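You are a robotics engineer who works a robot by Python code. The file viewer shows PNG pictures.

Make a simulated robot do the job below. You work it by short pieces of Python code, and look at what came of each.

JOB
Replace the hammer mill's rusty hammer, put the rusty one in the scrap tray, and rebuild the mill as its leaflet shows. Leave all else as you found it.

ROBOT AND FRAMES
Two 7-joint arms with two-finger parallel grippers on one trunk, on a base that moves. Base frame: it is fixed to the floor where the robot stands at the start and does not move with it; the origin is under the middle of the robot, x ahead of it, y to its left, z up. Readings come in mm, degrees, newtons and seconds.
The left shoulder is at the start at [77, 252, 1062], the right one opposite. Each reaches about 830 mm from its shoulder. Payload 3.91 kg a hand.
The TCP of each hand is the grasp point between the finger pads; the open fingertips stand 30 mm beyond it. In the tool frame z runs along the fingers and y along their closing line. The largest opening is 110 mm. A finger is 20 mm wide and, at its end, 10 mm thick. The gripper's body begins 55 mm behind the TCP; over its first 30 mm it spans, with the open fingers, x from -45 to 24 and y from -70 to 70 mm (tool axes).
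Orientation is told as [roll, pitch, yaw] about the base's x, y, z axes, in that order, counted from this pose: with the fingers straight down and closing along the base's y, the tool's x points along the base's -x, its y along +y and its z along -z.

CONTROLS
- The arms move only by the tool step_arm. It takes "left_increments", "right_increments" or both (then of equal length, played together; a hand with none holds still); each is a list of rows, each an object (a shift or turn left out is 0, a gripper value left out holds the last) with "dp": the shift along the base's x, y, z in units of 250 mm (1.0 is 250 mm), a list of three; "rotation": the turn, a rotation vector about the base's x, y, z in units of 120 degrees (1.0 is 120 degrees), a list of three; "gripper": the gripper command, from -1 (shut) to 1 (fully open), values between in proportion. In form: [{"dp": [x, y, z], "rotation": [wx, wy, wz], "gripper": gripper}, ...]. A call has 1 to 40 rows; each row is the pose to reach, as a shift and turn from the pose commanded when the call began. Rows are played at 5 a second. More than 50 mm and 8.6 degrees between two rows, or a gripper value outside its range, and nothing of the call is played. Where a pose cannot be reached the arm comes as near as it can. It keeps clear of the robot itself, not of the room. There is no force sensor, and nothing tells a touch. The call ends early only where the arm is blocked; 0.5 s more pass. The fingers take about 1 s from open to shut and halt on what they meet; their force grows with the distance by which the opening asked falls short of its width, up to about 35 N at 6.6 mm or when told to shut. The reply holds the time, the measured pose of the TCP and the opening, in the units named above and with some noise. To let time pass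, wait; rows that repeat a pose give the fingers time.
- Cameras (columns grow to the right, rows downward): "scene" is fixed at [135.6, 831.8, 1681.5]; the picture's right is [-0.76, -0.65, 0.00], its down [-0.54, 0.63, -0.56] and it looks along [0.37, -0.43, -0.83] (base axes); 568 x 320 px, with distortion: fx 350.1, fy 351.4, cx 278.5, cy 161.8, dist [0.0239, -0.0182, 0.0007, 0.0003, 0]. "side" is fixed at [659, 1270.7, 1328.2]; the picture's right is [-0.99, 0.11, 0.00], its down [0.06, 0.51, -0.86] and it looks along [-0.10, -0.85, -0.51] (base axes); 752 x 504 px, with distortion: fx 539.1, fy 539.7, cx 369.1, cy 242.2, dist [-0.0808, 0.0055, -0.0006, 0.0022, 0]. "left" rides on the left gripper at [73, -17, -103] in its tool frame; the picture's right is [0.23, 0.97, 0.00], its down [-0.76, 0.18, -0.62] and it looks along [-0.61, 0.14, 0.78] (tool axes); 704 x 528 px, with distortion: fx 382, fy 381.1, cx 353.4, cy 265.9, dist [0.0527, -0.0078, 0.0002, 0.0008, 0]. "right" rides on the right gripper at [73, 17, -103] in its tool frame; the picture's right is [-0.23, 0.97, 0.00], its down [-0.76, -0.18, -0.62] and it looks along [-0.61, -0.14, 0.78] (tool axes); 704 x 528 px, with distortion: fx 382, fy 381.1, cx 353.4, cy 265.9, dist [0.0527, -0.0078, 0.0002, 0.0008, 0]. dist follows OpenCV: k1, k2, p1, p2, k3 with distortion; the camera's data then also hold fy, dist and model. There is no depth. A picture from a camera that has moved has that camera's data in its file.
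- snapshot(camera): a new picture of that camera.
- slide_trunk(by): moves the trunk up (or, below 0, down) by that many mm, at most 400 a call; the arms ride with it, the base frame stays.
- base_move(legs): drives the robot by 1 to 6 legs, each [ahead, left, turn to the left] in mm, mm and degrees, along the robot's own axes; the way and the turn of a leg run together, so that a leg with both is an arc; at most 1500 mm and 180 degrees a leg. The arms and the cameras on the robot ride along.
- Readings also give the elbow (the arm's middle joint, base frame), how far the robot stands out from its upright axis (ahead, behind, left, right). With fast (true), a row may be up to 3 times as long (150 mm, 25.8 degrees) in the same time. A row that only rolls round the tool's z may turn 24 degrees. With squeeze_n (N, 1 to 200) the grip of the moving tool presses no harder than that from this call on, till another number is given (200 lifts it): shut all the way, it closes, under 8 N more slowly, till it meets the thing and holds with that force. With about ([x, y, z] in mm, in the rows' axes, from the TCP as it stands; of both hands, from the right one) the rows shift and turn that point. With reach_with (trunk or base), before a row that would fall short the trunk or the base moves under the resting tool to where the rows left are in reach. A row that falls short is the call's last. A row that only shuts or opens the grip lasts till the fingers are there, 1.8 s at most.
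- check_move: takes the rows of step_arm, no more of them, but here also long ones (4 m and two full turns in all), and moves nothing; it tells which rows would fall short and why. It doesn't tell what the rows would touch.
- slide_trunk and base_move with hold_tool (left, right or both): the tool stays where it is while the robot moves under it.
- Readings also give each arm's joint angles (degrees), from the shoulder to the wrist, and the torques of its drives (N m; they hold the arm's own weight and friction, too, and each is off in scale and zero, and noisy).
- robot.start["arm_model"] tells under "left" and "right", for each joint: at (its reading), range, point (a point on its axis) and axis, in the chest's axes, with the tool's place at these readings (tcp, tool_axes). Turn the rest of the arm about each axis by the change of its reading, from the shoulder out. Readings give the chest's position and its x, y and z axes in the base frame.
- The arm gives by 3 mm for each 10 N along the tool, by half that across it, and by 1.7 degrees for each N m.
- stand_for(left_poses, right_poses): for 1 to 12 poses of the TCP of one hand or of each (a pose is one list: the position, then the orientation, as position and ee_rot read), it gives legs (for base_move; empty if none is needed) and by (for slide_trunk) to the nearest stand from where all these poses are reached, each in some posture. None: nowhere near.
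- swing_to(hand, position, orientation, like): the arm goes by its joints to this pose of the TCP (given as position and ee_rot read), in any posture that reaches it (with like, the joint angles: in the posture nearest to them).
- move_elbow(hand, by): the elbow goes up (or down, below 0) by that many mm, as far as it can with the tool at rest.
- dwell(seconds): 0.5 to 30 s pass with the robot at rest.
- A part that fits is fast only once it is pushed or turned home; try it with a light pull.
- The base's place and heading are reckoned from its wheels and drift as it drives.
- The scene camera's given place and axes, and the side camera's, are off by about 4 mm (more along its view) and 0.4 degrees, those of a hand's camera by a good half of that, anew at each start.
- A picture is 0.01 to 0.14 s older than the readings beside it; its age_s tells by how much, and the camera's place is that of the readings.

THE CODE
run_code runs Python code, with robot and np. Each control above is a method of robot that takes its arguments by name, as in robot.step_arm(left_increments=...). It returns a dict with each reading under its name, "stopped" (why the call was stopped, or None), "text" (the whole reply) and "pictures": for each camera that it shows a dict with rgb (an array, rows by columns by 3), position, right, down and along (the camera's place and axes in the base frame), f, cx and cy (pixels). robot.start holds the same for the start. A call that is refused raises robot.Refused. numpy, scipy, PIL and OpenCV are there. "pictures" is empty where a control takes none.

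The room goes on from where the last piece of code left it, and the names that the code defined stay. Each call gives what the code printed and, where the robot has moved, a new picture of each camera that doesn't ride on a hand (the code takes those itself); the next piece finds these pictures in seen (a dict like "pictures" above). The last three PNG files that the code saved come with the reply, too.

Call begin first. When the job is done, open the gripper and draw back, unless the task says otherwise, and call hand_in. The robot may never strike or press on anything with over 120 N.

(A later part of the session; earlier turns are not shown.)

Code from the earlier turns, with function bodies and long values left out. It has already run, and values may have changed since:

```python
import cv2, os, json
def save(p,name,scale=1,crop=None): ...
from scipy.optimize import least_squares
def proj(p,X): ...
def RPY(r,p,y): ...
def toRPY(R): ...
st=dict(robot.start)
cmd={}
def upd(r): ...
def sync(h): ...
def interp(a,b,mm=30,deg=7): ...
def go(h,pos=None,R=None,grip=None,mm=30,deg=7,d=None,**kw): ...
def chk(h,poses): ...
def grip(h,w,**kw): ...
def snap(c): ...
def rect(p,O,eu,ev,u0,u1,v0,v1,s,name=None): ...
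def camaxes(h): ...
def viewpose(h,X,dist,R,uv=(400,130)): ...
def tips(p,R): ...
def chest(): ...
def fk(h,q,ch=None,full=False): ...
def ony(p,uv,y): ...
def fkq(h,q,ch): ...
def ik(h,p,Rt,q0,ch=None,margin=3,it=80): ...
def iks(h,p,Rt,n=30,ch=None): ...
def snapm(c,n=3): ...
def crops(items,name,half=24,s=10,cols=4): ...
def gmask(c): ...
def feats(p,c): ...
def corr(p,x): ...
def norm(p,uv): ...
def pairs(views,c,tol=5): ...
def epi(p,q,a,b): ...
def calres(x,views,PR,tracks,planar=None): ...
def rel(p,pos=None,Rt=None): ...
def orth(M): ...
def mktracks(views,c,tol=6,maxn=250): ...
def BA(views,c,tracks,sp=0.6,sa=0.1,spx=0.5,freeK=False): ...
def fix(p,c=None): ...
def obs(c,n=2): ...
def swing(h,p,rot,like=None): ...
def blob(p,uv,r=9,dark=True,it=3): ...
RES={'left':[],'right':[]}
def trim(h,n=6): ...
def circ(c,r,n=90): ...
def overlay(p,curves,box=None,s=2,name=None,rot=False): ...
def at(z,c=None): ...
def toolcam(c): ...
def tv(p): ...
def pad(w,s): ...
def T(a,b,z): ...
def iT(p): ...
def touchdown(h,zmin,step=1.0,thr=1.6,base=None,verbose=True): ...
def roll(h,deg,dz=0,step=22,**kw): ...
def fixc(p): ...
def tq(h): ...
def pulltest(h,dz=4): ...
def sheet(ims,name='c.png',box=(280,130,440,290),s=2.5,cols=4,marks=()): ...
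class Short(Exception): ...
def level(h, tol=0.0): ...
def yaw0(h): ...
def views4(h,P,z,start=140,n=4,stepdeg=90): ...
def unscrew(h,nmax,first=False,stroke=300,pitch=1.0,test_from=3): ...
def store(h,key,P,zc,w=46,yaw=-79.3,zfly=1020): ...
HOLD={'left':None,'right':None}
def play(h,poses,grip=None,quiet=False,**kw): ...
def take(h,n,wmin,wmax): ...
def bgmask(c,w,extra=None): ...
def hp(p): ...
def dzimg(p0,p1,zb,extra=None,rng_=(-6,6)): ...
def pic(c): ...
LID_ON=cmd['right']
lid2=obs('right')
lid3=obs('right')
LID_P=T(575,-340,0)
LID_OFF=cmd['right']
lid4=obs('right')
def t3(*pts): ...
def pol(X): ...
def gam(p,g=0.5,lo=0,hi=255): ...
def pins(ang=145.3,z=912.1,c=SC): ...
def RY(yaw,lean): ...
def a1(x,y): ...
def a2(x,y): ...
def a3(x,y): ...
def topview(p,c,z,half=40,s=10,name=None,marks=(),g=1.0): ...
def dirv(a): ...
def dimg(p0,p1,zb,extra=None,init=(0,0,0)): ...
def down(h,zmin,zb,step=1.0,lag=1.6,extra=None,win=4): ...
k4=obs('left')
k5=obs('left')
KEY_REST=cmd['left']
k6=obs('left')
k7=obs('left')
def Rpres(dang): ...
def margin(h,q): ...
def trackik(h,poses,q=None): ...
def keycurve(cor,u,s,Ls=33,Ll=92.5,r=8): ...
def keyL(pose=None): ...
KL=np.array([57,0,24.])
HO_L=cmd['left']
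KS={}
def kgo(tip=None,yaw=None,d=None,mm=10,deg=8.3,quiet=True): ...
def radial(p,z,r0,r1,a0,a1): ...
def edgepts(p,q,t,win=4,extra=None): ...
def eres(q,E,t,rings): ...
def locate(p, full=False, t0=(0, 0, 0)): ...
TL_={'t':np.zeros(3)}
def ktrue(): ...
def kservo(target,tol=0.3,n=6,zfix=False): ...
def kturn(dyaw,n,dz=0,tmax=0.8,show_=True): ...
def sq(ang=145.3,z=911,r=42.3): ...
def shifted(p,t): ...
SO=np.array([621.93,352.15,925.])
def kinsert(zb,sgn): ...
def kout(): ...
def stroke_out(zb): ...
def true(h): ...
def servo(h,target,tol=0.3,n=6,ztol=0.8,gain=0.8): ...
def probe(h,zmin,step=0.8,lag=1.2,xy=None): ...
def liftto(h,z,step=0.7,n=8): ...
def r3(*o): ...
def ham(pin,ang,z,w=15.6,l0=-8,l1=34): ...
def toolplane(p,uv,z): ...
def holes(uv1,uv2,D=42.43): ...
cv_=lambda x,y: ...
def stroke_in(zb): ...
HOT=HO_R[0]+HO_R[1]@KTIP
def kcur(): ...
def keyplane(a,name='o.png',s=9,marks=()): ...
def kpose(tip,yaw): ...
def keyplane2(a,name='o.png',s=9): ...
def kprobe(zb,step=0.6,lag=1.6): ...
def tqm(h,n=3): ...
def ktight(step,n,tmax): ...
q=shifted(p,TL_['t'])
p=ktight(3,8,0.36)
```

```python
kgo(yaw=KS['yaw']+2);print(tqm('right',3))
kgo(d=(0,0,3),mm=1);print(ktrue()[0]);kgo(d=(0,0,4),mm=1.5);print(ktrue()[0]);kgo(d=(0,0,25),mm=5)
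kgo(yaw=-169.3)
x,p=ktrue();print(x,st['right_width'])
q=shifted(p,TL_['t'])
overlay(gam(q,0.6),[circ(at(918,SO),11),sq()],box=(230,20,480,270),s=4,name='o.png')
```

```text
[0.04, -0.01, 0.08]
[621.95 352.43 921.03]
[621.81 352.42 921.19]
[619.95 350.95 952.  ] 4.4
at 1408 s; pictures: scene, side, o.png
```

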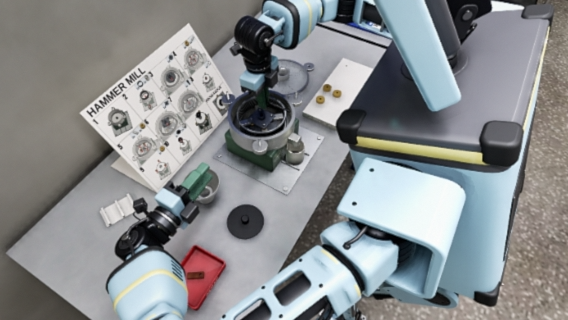

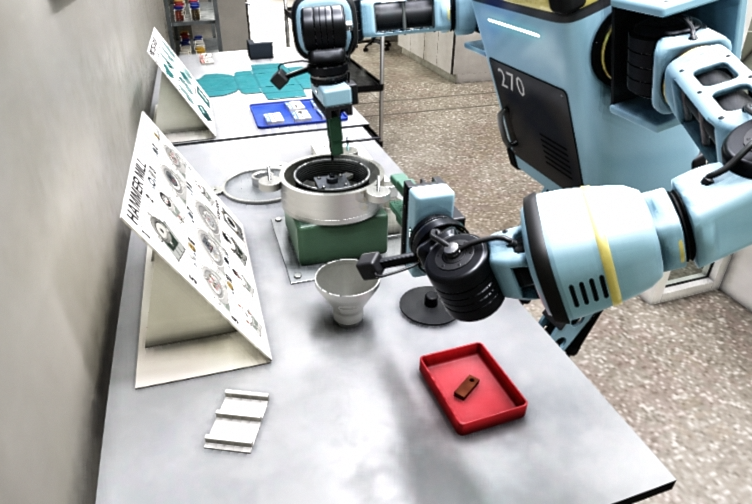

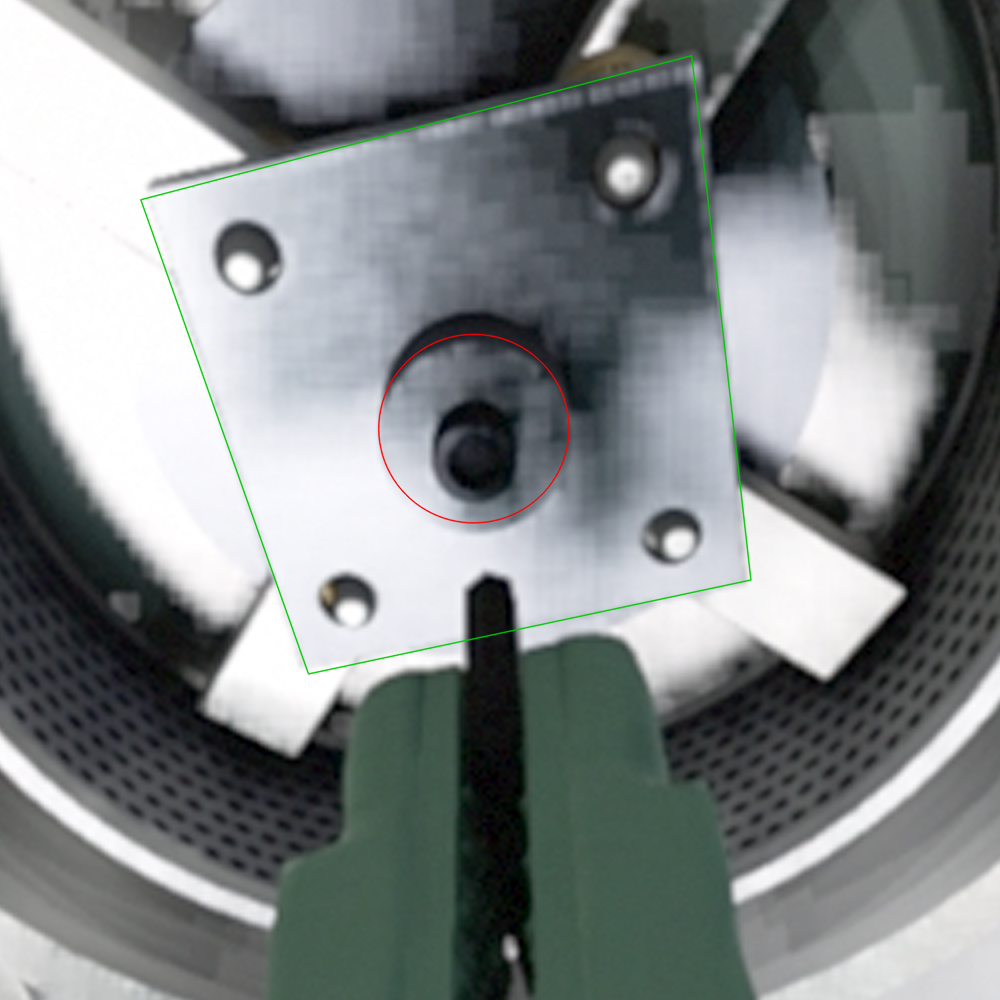

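```python
screwed=p
kgo(at(990,SO),mm=15)
go('left',HO_L[0]+60*dirv(100.7)+30*dirv(10.7),mm=20,quiet=True)
kgo(HOT,mm=20,quiet=False)
a=pic('left');keyplane2(a,'o1.png')
go('left',HO_L[0]+40*dirv(100.7),mm=10)
a=pic('left');keyplane2(a,'o2.png')
save(pic('right'),'r.png')
```

```text
right pos [ 564.   508.6 1021.4] rot [0.1, -4.0, -169.2] w 4.4 err [ 0.36 -1.36  0.84] [-0.1  -0.02  0.11] q [111  -9 -82  72 -90  98  81]
left pos [ 501.7  561.2 1010.4] rot [90.3, 0.2, -169.5] w 29.7 err [-0.48 -2.48  0.4 ] [-0.26 -0.25 -0.2 ] q [  95   72 -100  114    4   48  -30]
at 1414 s; pictures: scene, side, o1.png, o2.png, r.png
```

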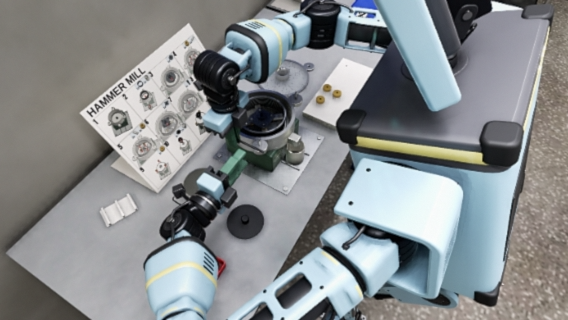

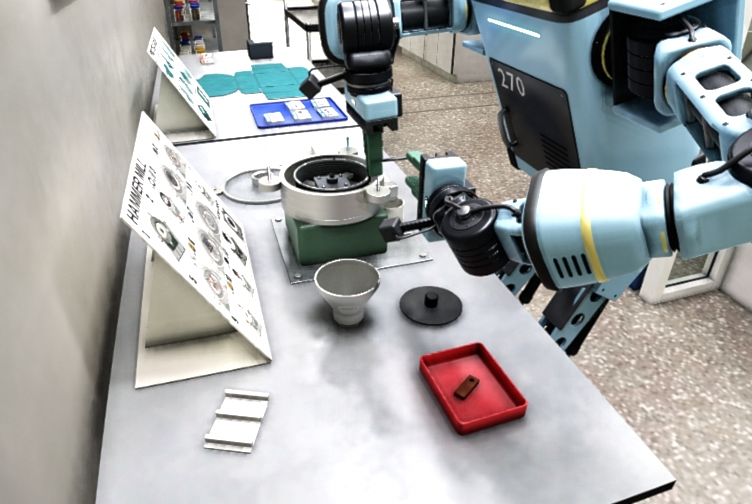

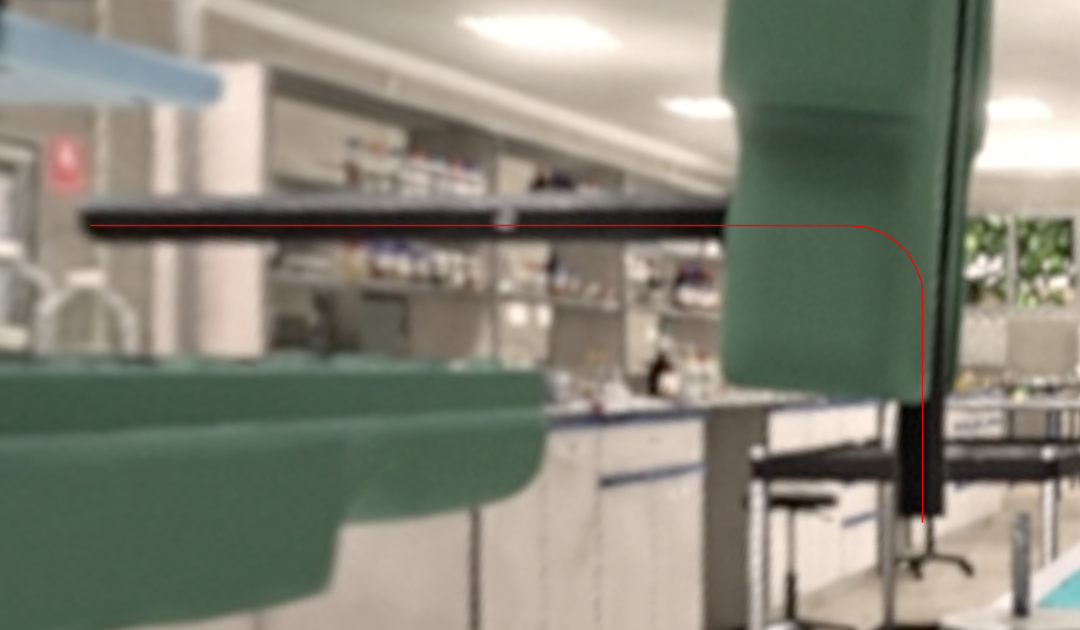

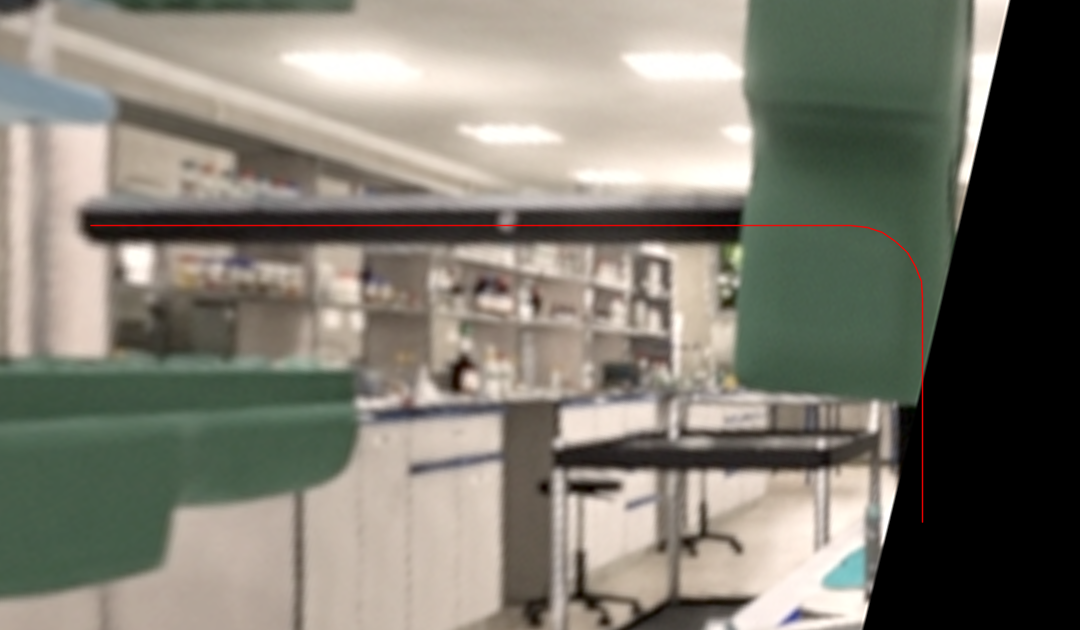

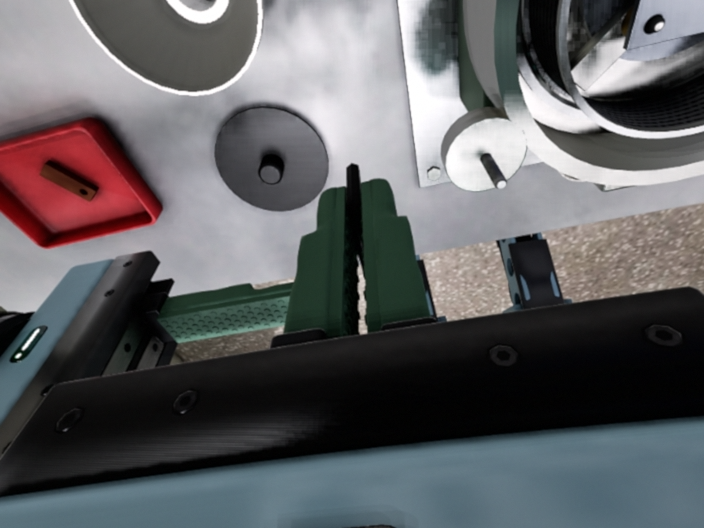

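```python
go('left',HO_L[0]+(0,0,1.0)+15*dirv(100.7),mm=8,quiet=True)
go('left',HO_L[0]+(0,0,1.0),mm=4)
a=pic('left')
for n in('k4','k5','k6','k7'):
    v=globals()[n];print(n,type(v),v['cam'],v['w'],v['cmd'][0]) if isinstance(v,dict) else print(n,type(v))
kl=keycurve(KL,np.array([-1.,0,0]),np.array([0,-1.,0]))
sheet([a,k6,k7],'c.png',box=(200,0,480,300),s=1.8,marks=[kl])
```

```text
left pos [ 510.1  522.5 1013.1] rot [90.3, 0.2, -169.5] w 29.7 err [ 0.5  -1.88  2.1 ] [-0.26 -0.25 -0.2 ] q [  96   67 -101  117    7   42  -32]
k4 <class 'dict'> left 30.0 [760.61 817.83 845.  ]
k5 <class 'dict'> left 19.7 [759.16 816.08 817.  ]
k6 <class 'dict'> left 4.5 [759.16 816.08 817.  ]
k7 <class 'dict'> left 4.5 [759.16 816.08 832.  ]
at 1416 s; pictures: scene, side, c.png
```

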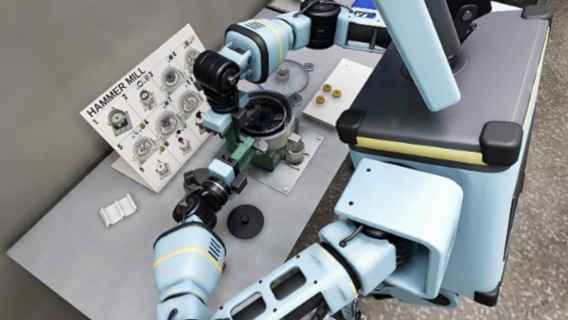

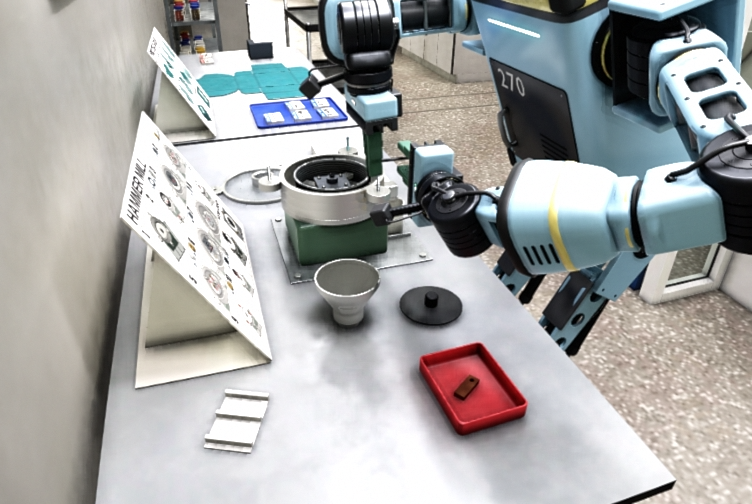

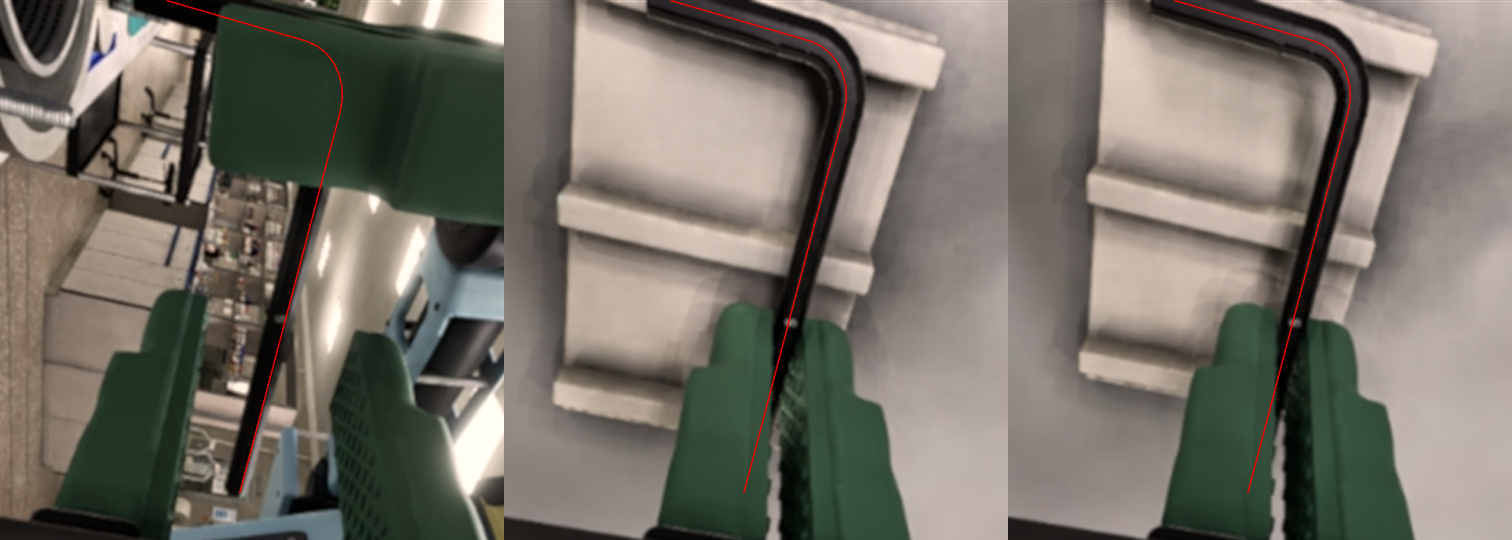

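```python
go('left',d=(0.5,0.1,-1.3),quiet=True)
a=pic('left')
take('left',20,3.5,5.6)
b=pic('left')
grip('right',30,quiet=True);HOLD['right']=None
upd(robot.dwell(seconds=0.5))
print(st['right_width'],st['left_width'])
go('right',d=(0,0,50),mm=10)
c=pic('left')
sheet([a,b,c,k7],'c.png',box=(200,0,480,300),s=1.8,marks=[kl],cols=2)
```

```text
grip 4.7
30.2 4.7
right pos [ 562.2  509.5 1070.9] rot [0.1, -4.0, -169.2] w 30.2 err [-1.44 -0.46  0.34] [-0.1  -0.02  0.11] q [118  -9 -81  71 -84 100  81]
at 1423 s; pictures: scene, side, c.png
```

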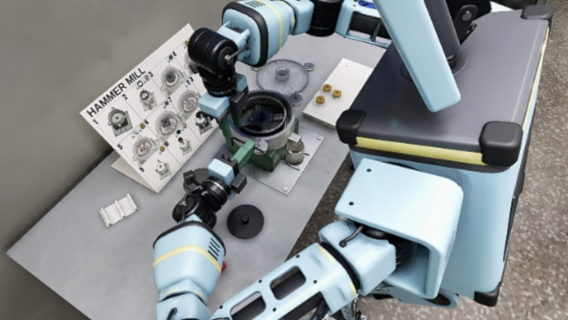

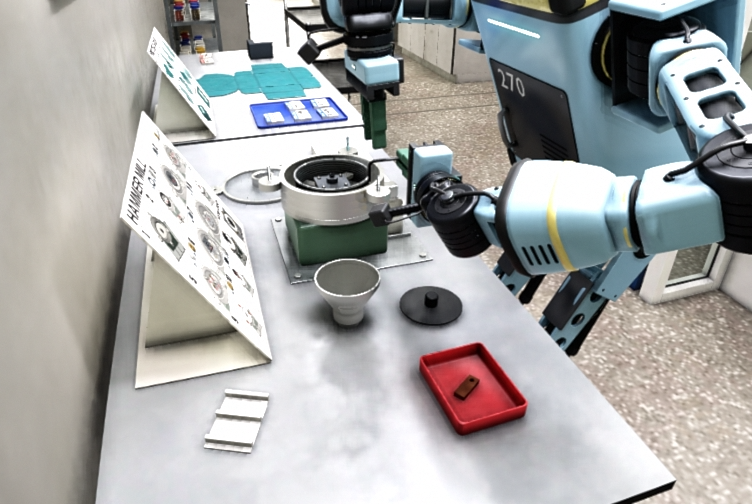

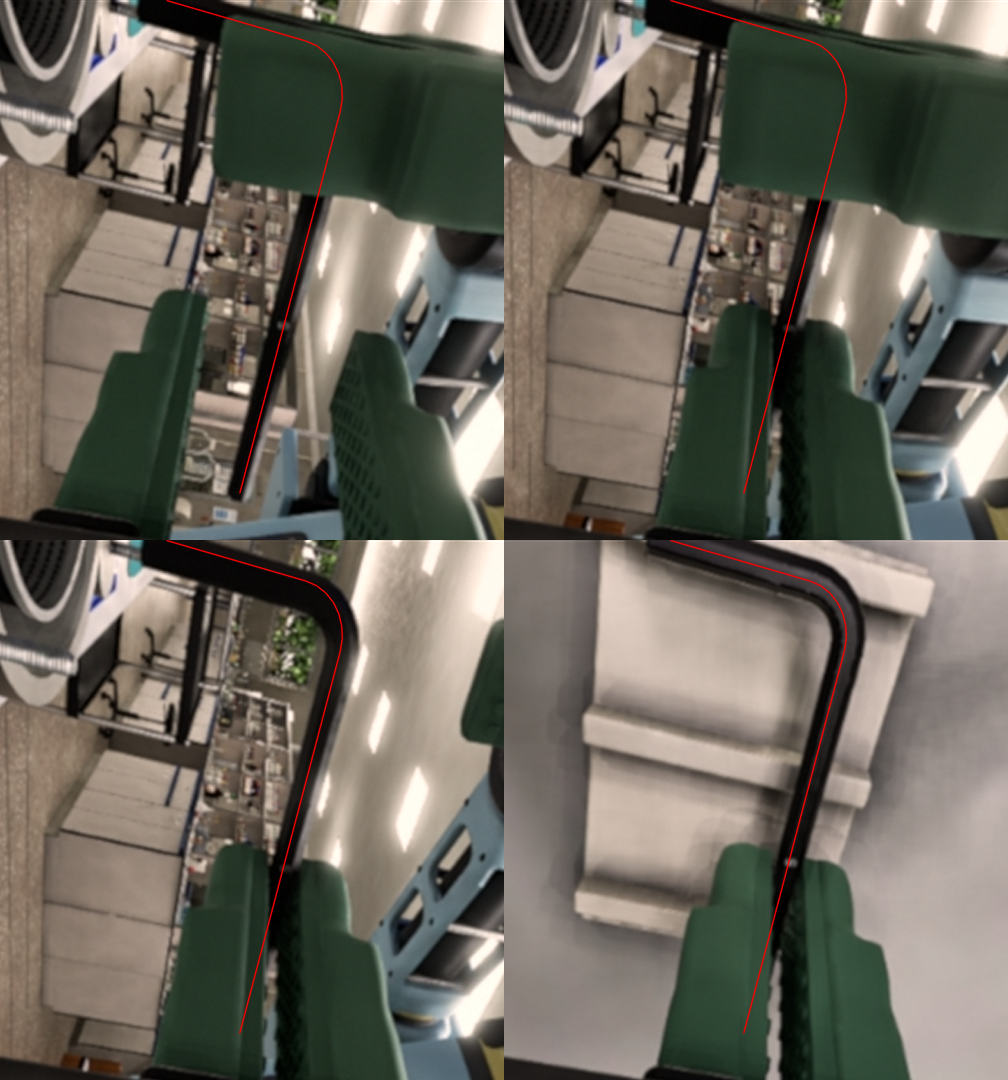

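```python
go('right',T(470,-100,1080),RPY(0,0,-140),mm=30,quiet=True)
go('right',T(480,-330,1080),RPY(0,0,-79.3),mm=30)
go('left',T(450,260,1030),mm=15,quiet=True)
go('left',T(520,380,1030),RPY(0,0,70),mm=15,deg=5)
print(iT(KEY_REST[0]),st['trunk travel left (down, up)'])
chk('left',interp(cmd['left'],(at(900,KEY_REST[0]),KEY_REST[1]),40,8)+interp((at(900,KEY_REST[0]),KEY_REST[1]),KEY_REST,20,8))
```

```text
right pos [ 683.7   68.9 1079.5] rot [0.2, -0.1, -79.1] w 30.2 err [-0.32 -0.96 -0.5 ] [-0.06 -0.22  0.2 ] q [115  59 -77 104 -85 104 -45]
left pos [ 593.   772.6 1030.6] rot [0.2, -0.2, 70.1] w 4.7 err [ 1.49 -2.34  0.6 ] [0.26 0.12 0.1 ] q [ 125   58 -100   92  -84   91  -87]
[692.38 389.29 817.  ] [-436.0, 78.0]
left hand would fall short: row 6, 7, 8, 9, 10, 11 (row 6: the arm is stretched; short by 18.0 mm and 1.0 degrees; the last pose is in reach with the trunk moved by -100.0 mm; with reach_with the robot looks for a place from which the rows are in reach)
at 1435 s; pictures: scene, side
```

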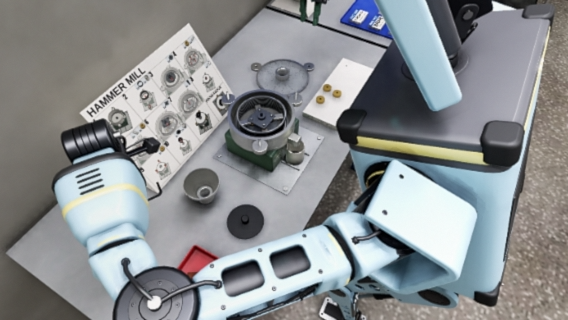

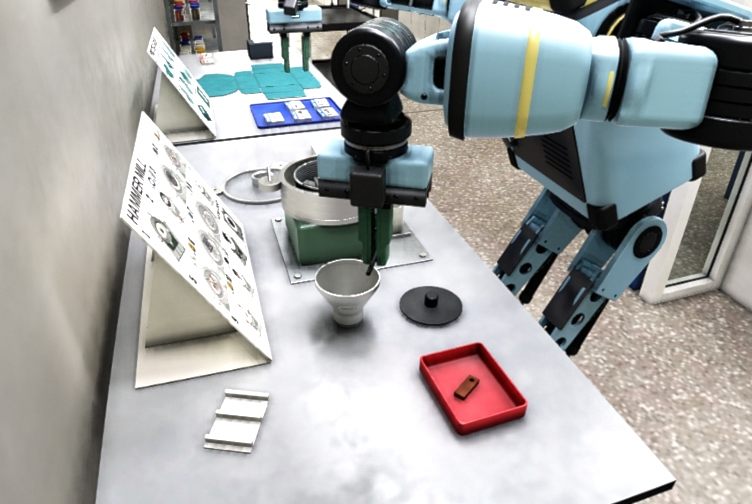

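```python
r=robot.slide_trunk(by=-100);upd(r);print(r['text'][:1500])
sync('left');sync('right');RES['left'].clear();RES['right'].clear()
print(cmd['left'][0],toRPY(cmd['left'][1]),cmd['right'][0],toRPY(cmd['right'][1]))
```

```text
clock: 1437.0
left_position: [592.8, 773.4, 931.7]
left_ee_rot: [0.2, -0.1, 70.1]
left_width: 4.6
left_joint angles: [106.9, 59.5, -62.1, 97.9, -95.4, 106.3, -85.0]
left_joint torques: [13.99, 0.73, 6.58, 0.54, 0.07, -0.01, -0.33]
left_elbow: [311.2, 870.6, 1037.6]
right_position: [683.9, 68.7, 979.9]
right_ee_rot: [0.3, -0.2, -79.2]
right_width: 30.2
right_joint angles: [106.4, 57.7, -53.3, 108.9, -90.4, 115.0, -41.5]
right_joint torques: [10.17, 2.93, 8.83, -0.49, -0.08, -0.02, 0.03]
right_elbow: [515.9, -154.3, 1041.7]
trunk travel left (down, up): [-336.0, 178.0]
robot x, y, heading: [151.1, 304.9, 10.7]
stands out: [581.0, 309.0, 601.0, 599.0]
chest position: [207.4, 315.9, 1086.0]
chest axes: [[0.8374, 0.1611, -0.5223], [-0.1889, 0.982, 0.0001], [0.5129, 0.0986, 0.8528]]
[592.8 773.4 931.7] [ 0.2 -0.1 70.1] [683.9  68.7 979.9] [  0.3  -0.2 -79.2]
at 1437 s; pictures: scene, side
```

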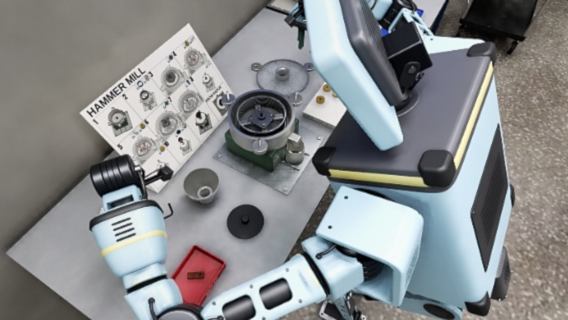

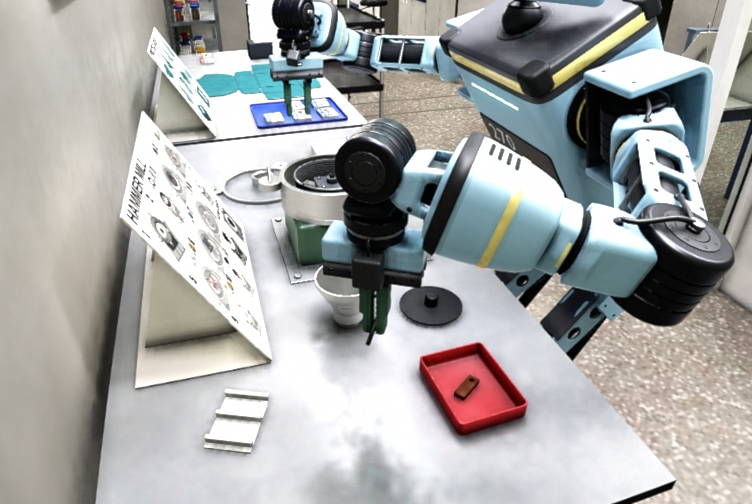

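```python
tgt=(at(900,KEY_REST[0]),KEY_REST[1])
chk('left',interp(cmd['left'],tgt,40,8)+interp(tgt,KEY_REST,20,8))
go('left',*tgt,mm=15,deg=4)
go('left',at(832,KEY_REST[0]),mm=10)
a=pic('left')
sheet([a,k7],'c.png',box=(200,0,480,300),s=2.6,marks=[kl],cols=2)
```

```text
every row is in reach
left pos [758.3 815.3 899.3] rot [-0.2, 0.0, 76.9] w 4.6 err [-0.86 -0.78 -0.7 ] [-0.04 -0.19 -0.3 ] q [ 117   27  -68   32 -109   97 -110]
left pos [758.8 816.2 831. ] rot [-0.2, 0.0, 76.9] w 4.6 err [-0.36  0.12 -1.  ] [-0.04 -0.19 -0.3 ] q [ 112   26  -69   30 -109   90 -112]
at 1442 s; pictures: scene, side, c.png
```

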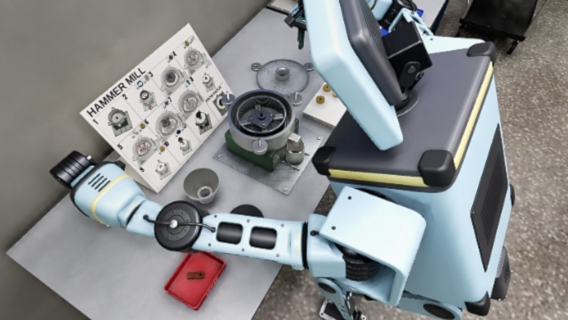

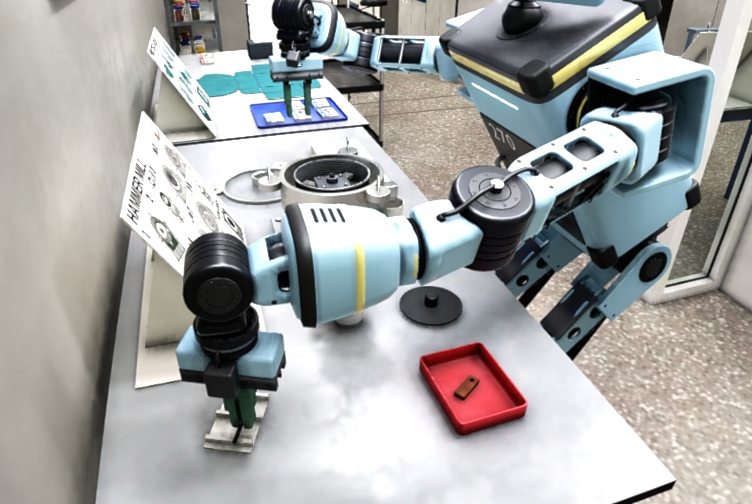

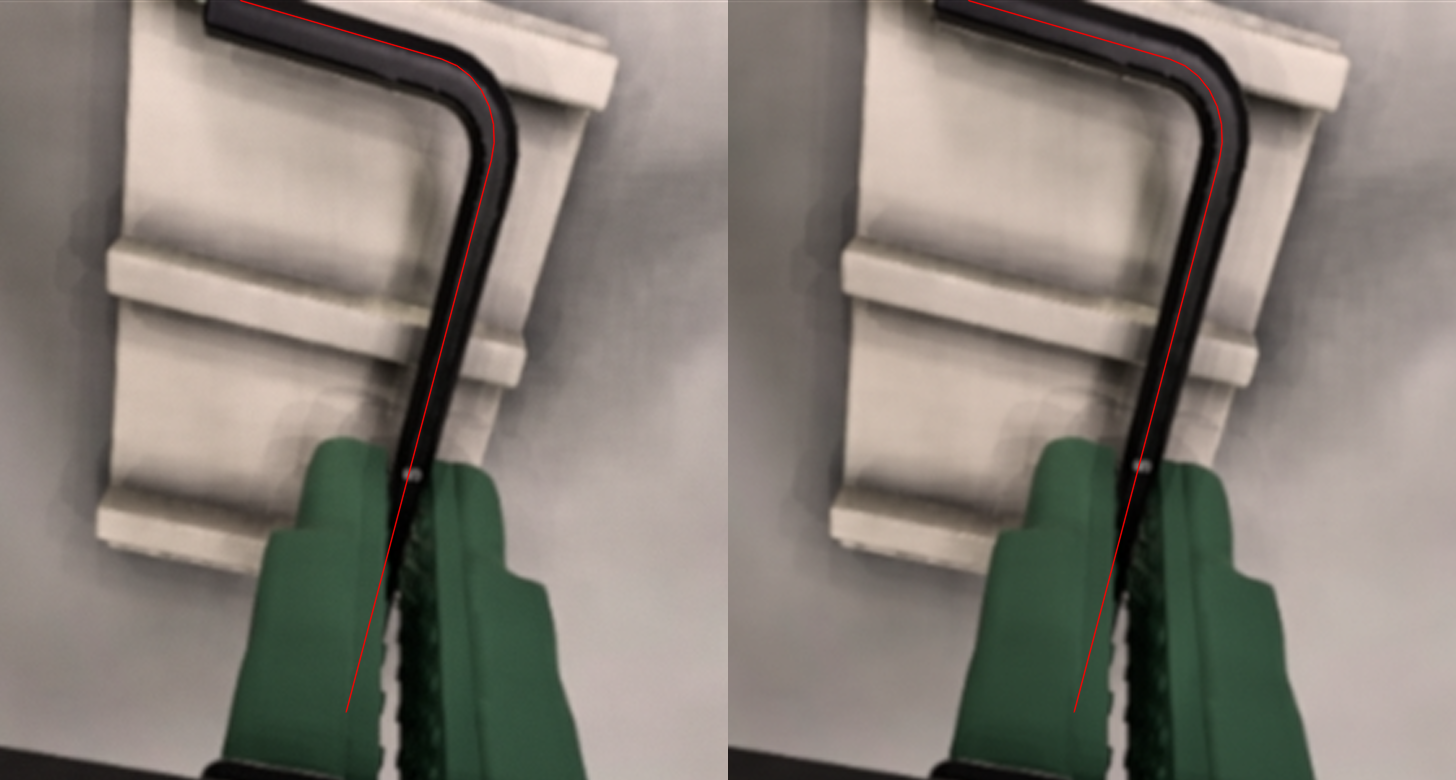

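```python
P=KEY_REST[0]+KEY_REST[1]@np.array([0.8,-0.4,0])
go('left',at(821,P),mm=4,quiet=True)
go('left',at(817.3,P),mm=1.3)
a=pic('left')
grip('left',18,quiet=True);upd(robot.dwell(seconds=0.5));HOLD['left']=None
b=pic('left')
go('left',d=(0,0,12),mm=4,quiet=True)
go('left',at(845,k4['cmd'][0]),mm=8,quiet=True);grip('left',30,quiet=True)
c=pic('left')
sheet([a,b,k5,c,k4,k6],'c.png',box=(200,0,480,300),s=1.8,cols=3)
```

```text
left pos [759.  814.3 817.5] rot [-0.2, -0.1, 76.8] w 4.6 err [-0.37 -0.91  0.2 ] [ 0.05 -0.22 -0.4 ] q [ 110   25  -69   28 -109   88 -112]
at 1447 s; pictures: scene, side, c.png
```

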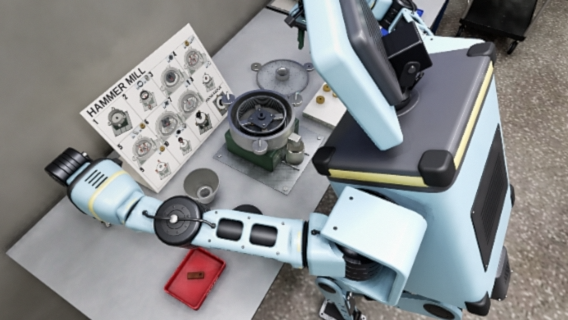

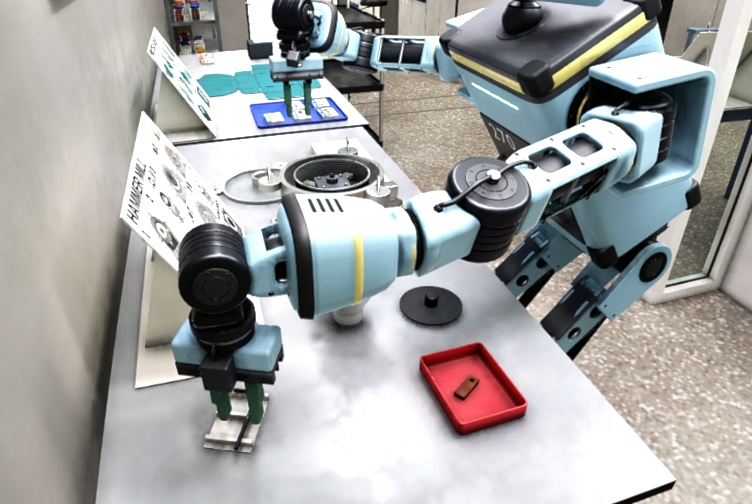

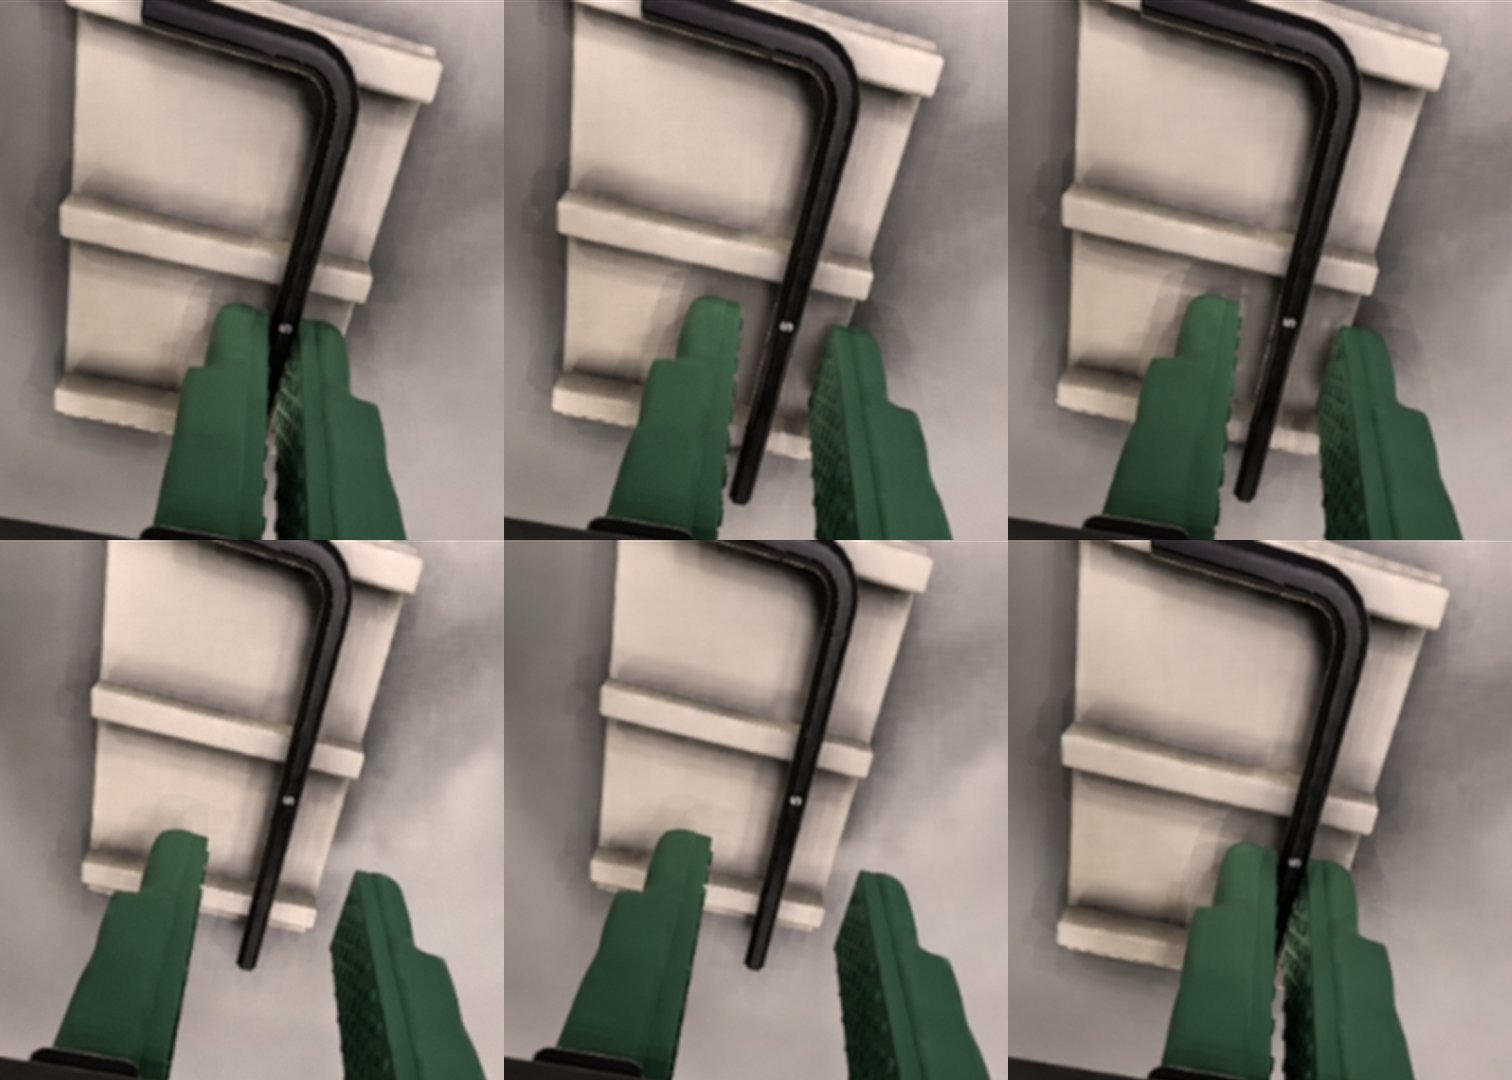

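```python
go('left',d=(0,0,60),mm=20,quiet=True)
go('left',T(520,380,940),RPY(0,0,60),mm=25)
r=robot.slide_trunk(by=98);upd(r);print(r['text'][:1200])
sync('left');sync('right');RES['left'].clear();RES['right'].clear()
```

```text
left pos [590.1 773.7 938. ] rot [-0.1, 0.3, 59.7] w 29.6 err [-1.41 -1.24 -2.  ] [-0.31  0.06 -0.3 ] q [108  60 -62  98 -94 106 -95]
clock: 1452.3
left_position: [590.9, 774.0, 1035.8]
left_ee_rot: [-0.1, 0.3, 59.8]
left_width: 29.6
left_joint angles: [95.3, 55.0, -55.4, 92.3, -99.4, 110.0, -98.3]
left_joint torques: [16.01, 2.0, 6.71, 1.15, 0.16, 0.2, -0.35]
left_elbow: [311.9, 853.5, 1124.7]
right_position: [683.9, 69.6, 1076.4]
right_ee_rot: [0.0, -0.2, -79.2]
right_width: 30.2
right_joint angles: [98.5, 55.0, -54.3, 104.0, -92.7, 115.1, -44.1]
right_joint torques: [11.36, 2.84, 9.29, 0.62, 0.03, 0.14, 0.1]
right_elbow: [503.6, -146.2, 1137.9]
trunk travel left (down, up): [-434.0, 80.0]
robot x, y, heading: [151.1, 305.0, 10.7]
stands out: [579.0, 280.0, 588.0, 590.0]
chest position: [186.4, 312.5, 1180.7]
chest axes: [[0.904, 0.1739, -0.3905], [-0.1889, 0.982, 0.0], [0.3835, 0.0738, 0.9206]]
at 1452 s; pictures: scene, side
```

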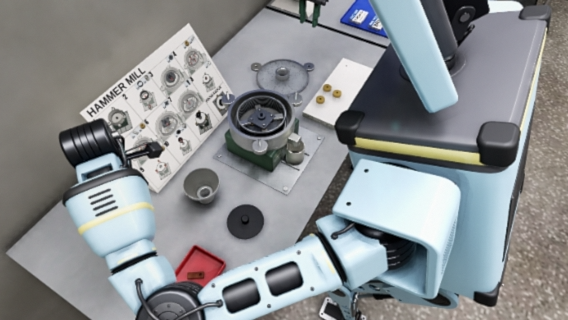

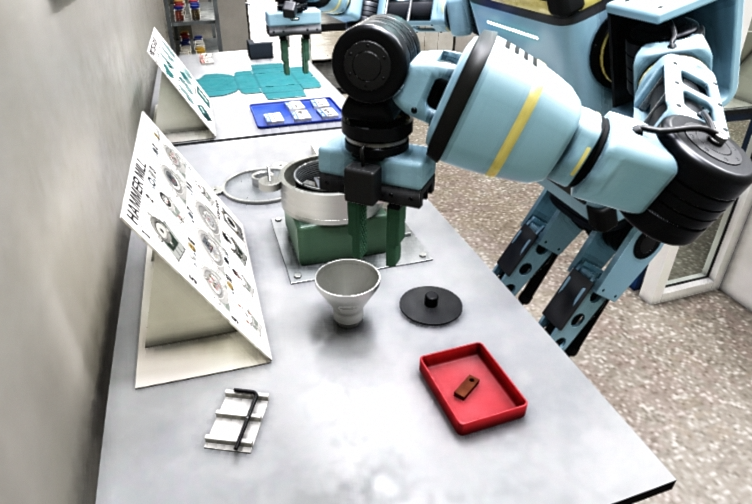

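```python
r=robot.move_elbow(hand='left',by=100);upd(r)
r=robot.move_elbow(hand='right',by=110);upd(r)
print(st['left_joint angles'],st['right_joint angles'],st['left_elbow'],st['right_elbow'],st['stopped'])
sync('left');sync('right');RES['left'].clear();RES['right'].clear()
print(LID_OFF,LID_ON,[(n,globals()[n]['cmd'][0],globals()[n]['w']) for n in('lid1','lid2','lid3','lid4')])
grip('right',75,quiet=True,squeeze_n=200)
go('right',at(1000,LID_P),RPY(0,0,-79.3),mm=20)
go('right',at(950,LID_P),mm=20)
go('right',at(900,LID_P),mm=20)
go('right',at(880,LID_P),mm=20)
trim('right',4)
go('right',lid4['cmd'][0],RPY(0,0,-79.3),mm=10)
a=pic('right')
sheet([a,lid4],'c.png',box=(0,0,704,400),s=1.1,cols=2)
```

```text
[128.3, 58.5, -103.4, 92.2, -81.5, 89.5, -98.3] [137.1, 58.7, -106.4, 103.9, -76.8, 91.7, -46.4] [295.0, 864.7, 1225.7] [483.5, -161.3, 1250.8] None
(array([779.23,  77.67, 826.5 ]), array([[-0.19,  0.98, -0.  ],
       [ 0.98,  0.19,  0.  ],
       [-0.  ,  0.  , -1.  ]])) (array([622.23, 352.  , 973.  ]), array([[-0.19,  0.98, -0.  ],
       [ 0.98,  0.19,  0.  ],
       [-0.  ,  0.  , -1.  ]])) [('lid1', array([ 622.23,  352.  , 1000.  ]), 79.8), ('lid2', array([622.23, 352.  , 973.  ]), 51.4), ('lid3', array([ 622.23,  352.  , 1013.  ]), 51.4), ('lid4', array([779.23,  77.67, 826.5 ]), 74.7)]
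right pos [777.5  76.5 997.6] rot [0.0, -0.2, -79.2] w 74.9 err [-1.73 -1.17 -2.4 ] [-0.2  -0.04  0.1 ] q [ 126   47 -109   81  -80   82  -58]
right pos [778.7  76.8 949.4] rot [0.1, -0.2, -79.2] w 74.9 err [-0.53 -0.87 -0.6 ] [-0.18 -0.14  0.1 ] q [ 121   47 -110   80  -82   78  -58]
right pos [777.7  74.5 899.5] rot [0.1, -0.2, -79.2] w 74.9 err [-1.53 -3.17 -0.5 ] [-0.18 -0.14  0.1 ] q [ 116   46 -112   78  -83   72  -59]
right pos [778.3  74.8 879.9] rot [0.1, -0.2, -79.2] w 74.9 err [-0.93 -2.87 -0.1 ] [-0.18 -0.14  0.1 ] q [ 114   45 -112   77  -84   70  -59]
trim [-1.18 -2.02 -0.9  -0.18 -0.11  0.1 ]
right pos [779.5  79.6 826. ] rot [-0.1, 0.3, -79.2] w 74.9 err [ 0.27  1.93 -0.5 ] [0.28 0.15 0.1 ] q [ 108   42 -112   72  -85   65  -60]
at 1463 s; pictures: scene, side, c.png
```

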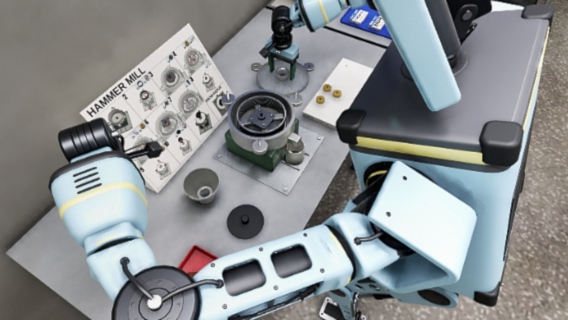

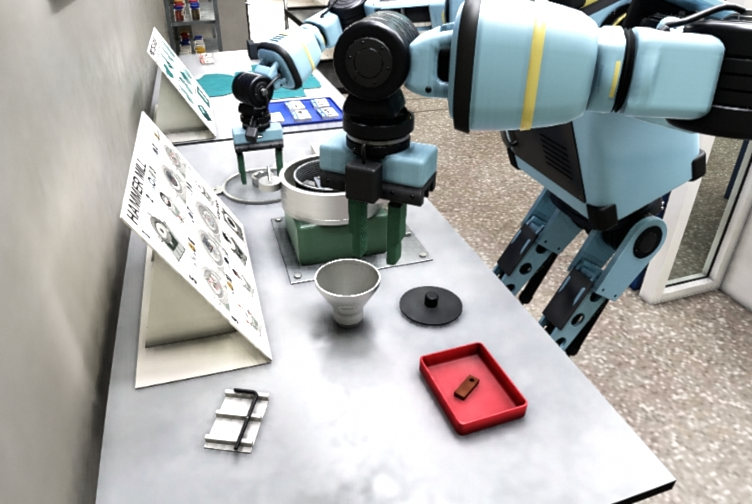

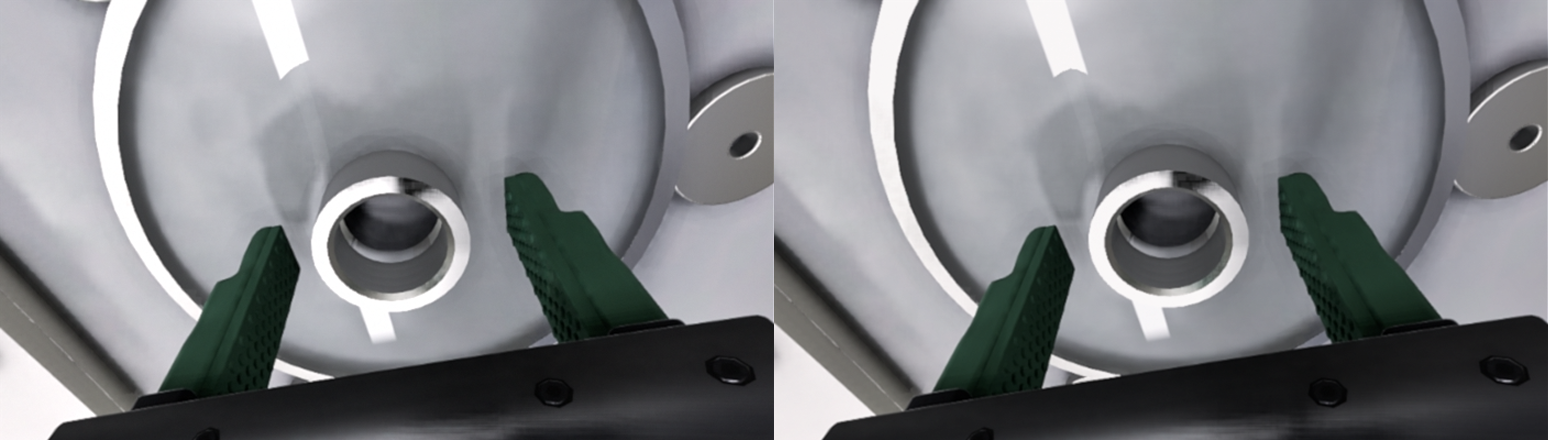

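```python
def ring_fit(p,c0,r,pol_,win=6,arc=(0,360),fixz=False):
    # circle in the tool frame: centre c0, radius r; pol_=+1 if brighter outwards
    q=tv(p);g=cv2.GaussianBlur(np.sqrt(cv2.cvtColor(p['rgb'],cv2.COLOR_RGB2GRAY).astype(np.float32)),(0,0),0.7)
    c=np.array(c0,float);aa=np.radians(np.arange(arc[0],arc[1],3.));er=np.c_[np.cos(aa),np.sin(aa),0*aa]
    for w_ in(win,3,2):
        ss=np.arange(-w_,w_+.01,.25);uv=proj(q,c+r*er);n=proj(q,c+(r+.1)*er)-uv;tg=proj(q,c+r*er+.1*np.c_[-er[:,1],er[:,0],0*aa])-uv
        nn=np.c_[tg[:,1],-tg[:,0]];nn/=np.linalg.norm(nn,axis=1)[:,None];nn*=np.sign((nn*n).sum(1))[:,None]
        S=(uv[:,None]+ss[None,:,None]*nn[:,None]).astype(np.float32);d=np.gradient(cv2.remap(g,S[...,0],S[...,1],cv2.INTER_CUBIC),axis=1)*4*pol_
        j=d.argmax(1);ok=(d.max(1)>0.3)&(j>0)&(j<len(ss)-1);P=S[np.arange(len(j)),j]
        f=lambda x:((proj(q,np.r_[x,c[len(x):]]+r*er[ok])-P[ok])*nn[ok]).sum(1)
        s=least_squares(f,c[:2] if fixz else c,loss='cauchy',f_scale=0.5);c=np.r_[s.x,c[len(s.x):]]
    return c,int(ok.sum()),round(float(np.median(np.abs(s.fun))),2)
for n,p in(('now',a),('lid4',lid4),('lid2',lid2),('lid3',lid3)):
    print(n,ring_fit(p,(0,0,12),20.3,1,win=8))
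sheet([a,lid4,lid2,lid3],'c.png',box=(250,120,460,300),s=3.4,cols=2,marks=[circ((0,0,12),20.3),circ((0,0,12),25.5)])
```

```text
now (array([ 1.05, -1.22, 11.34]), 114, 0.24)
lid4 (array([ 2.3 ,  0.26, 11.96]), 114, 0.23)
lid2 (array([-5.25, -0.98, 24.47]), 110, 0.26)
lid3 (array([-0.3 , -1.29, 15.  ]), 57, 0.65)
at 1463 s; pictures: c.png
```

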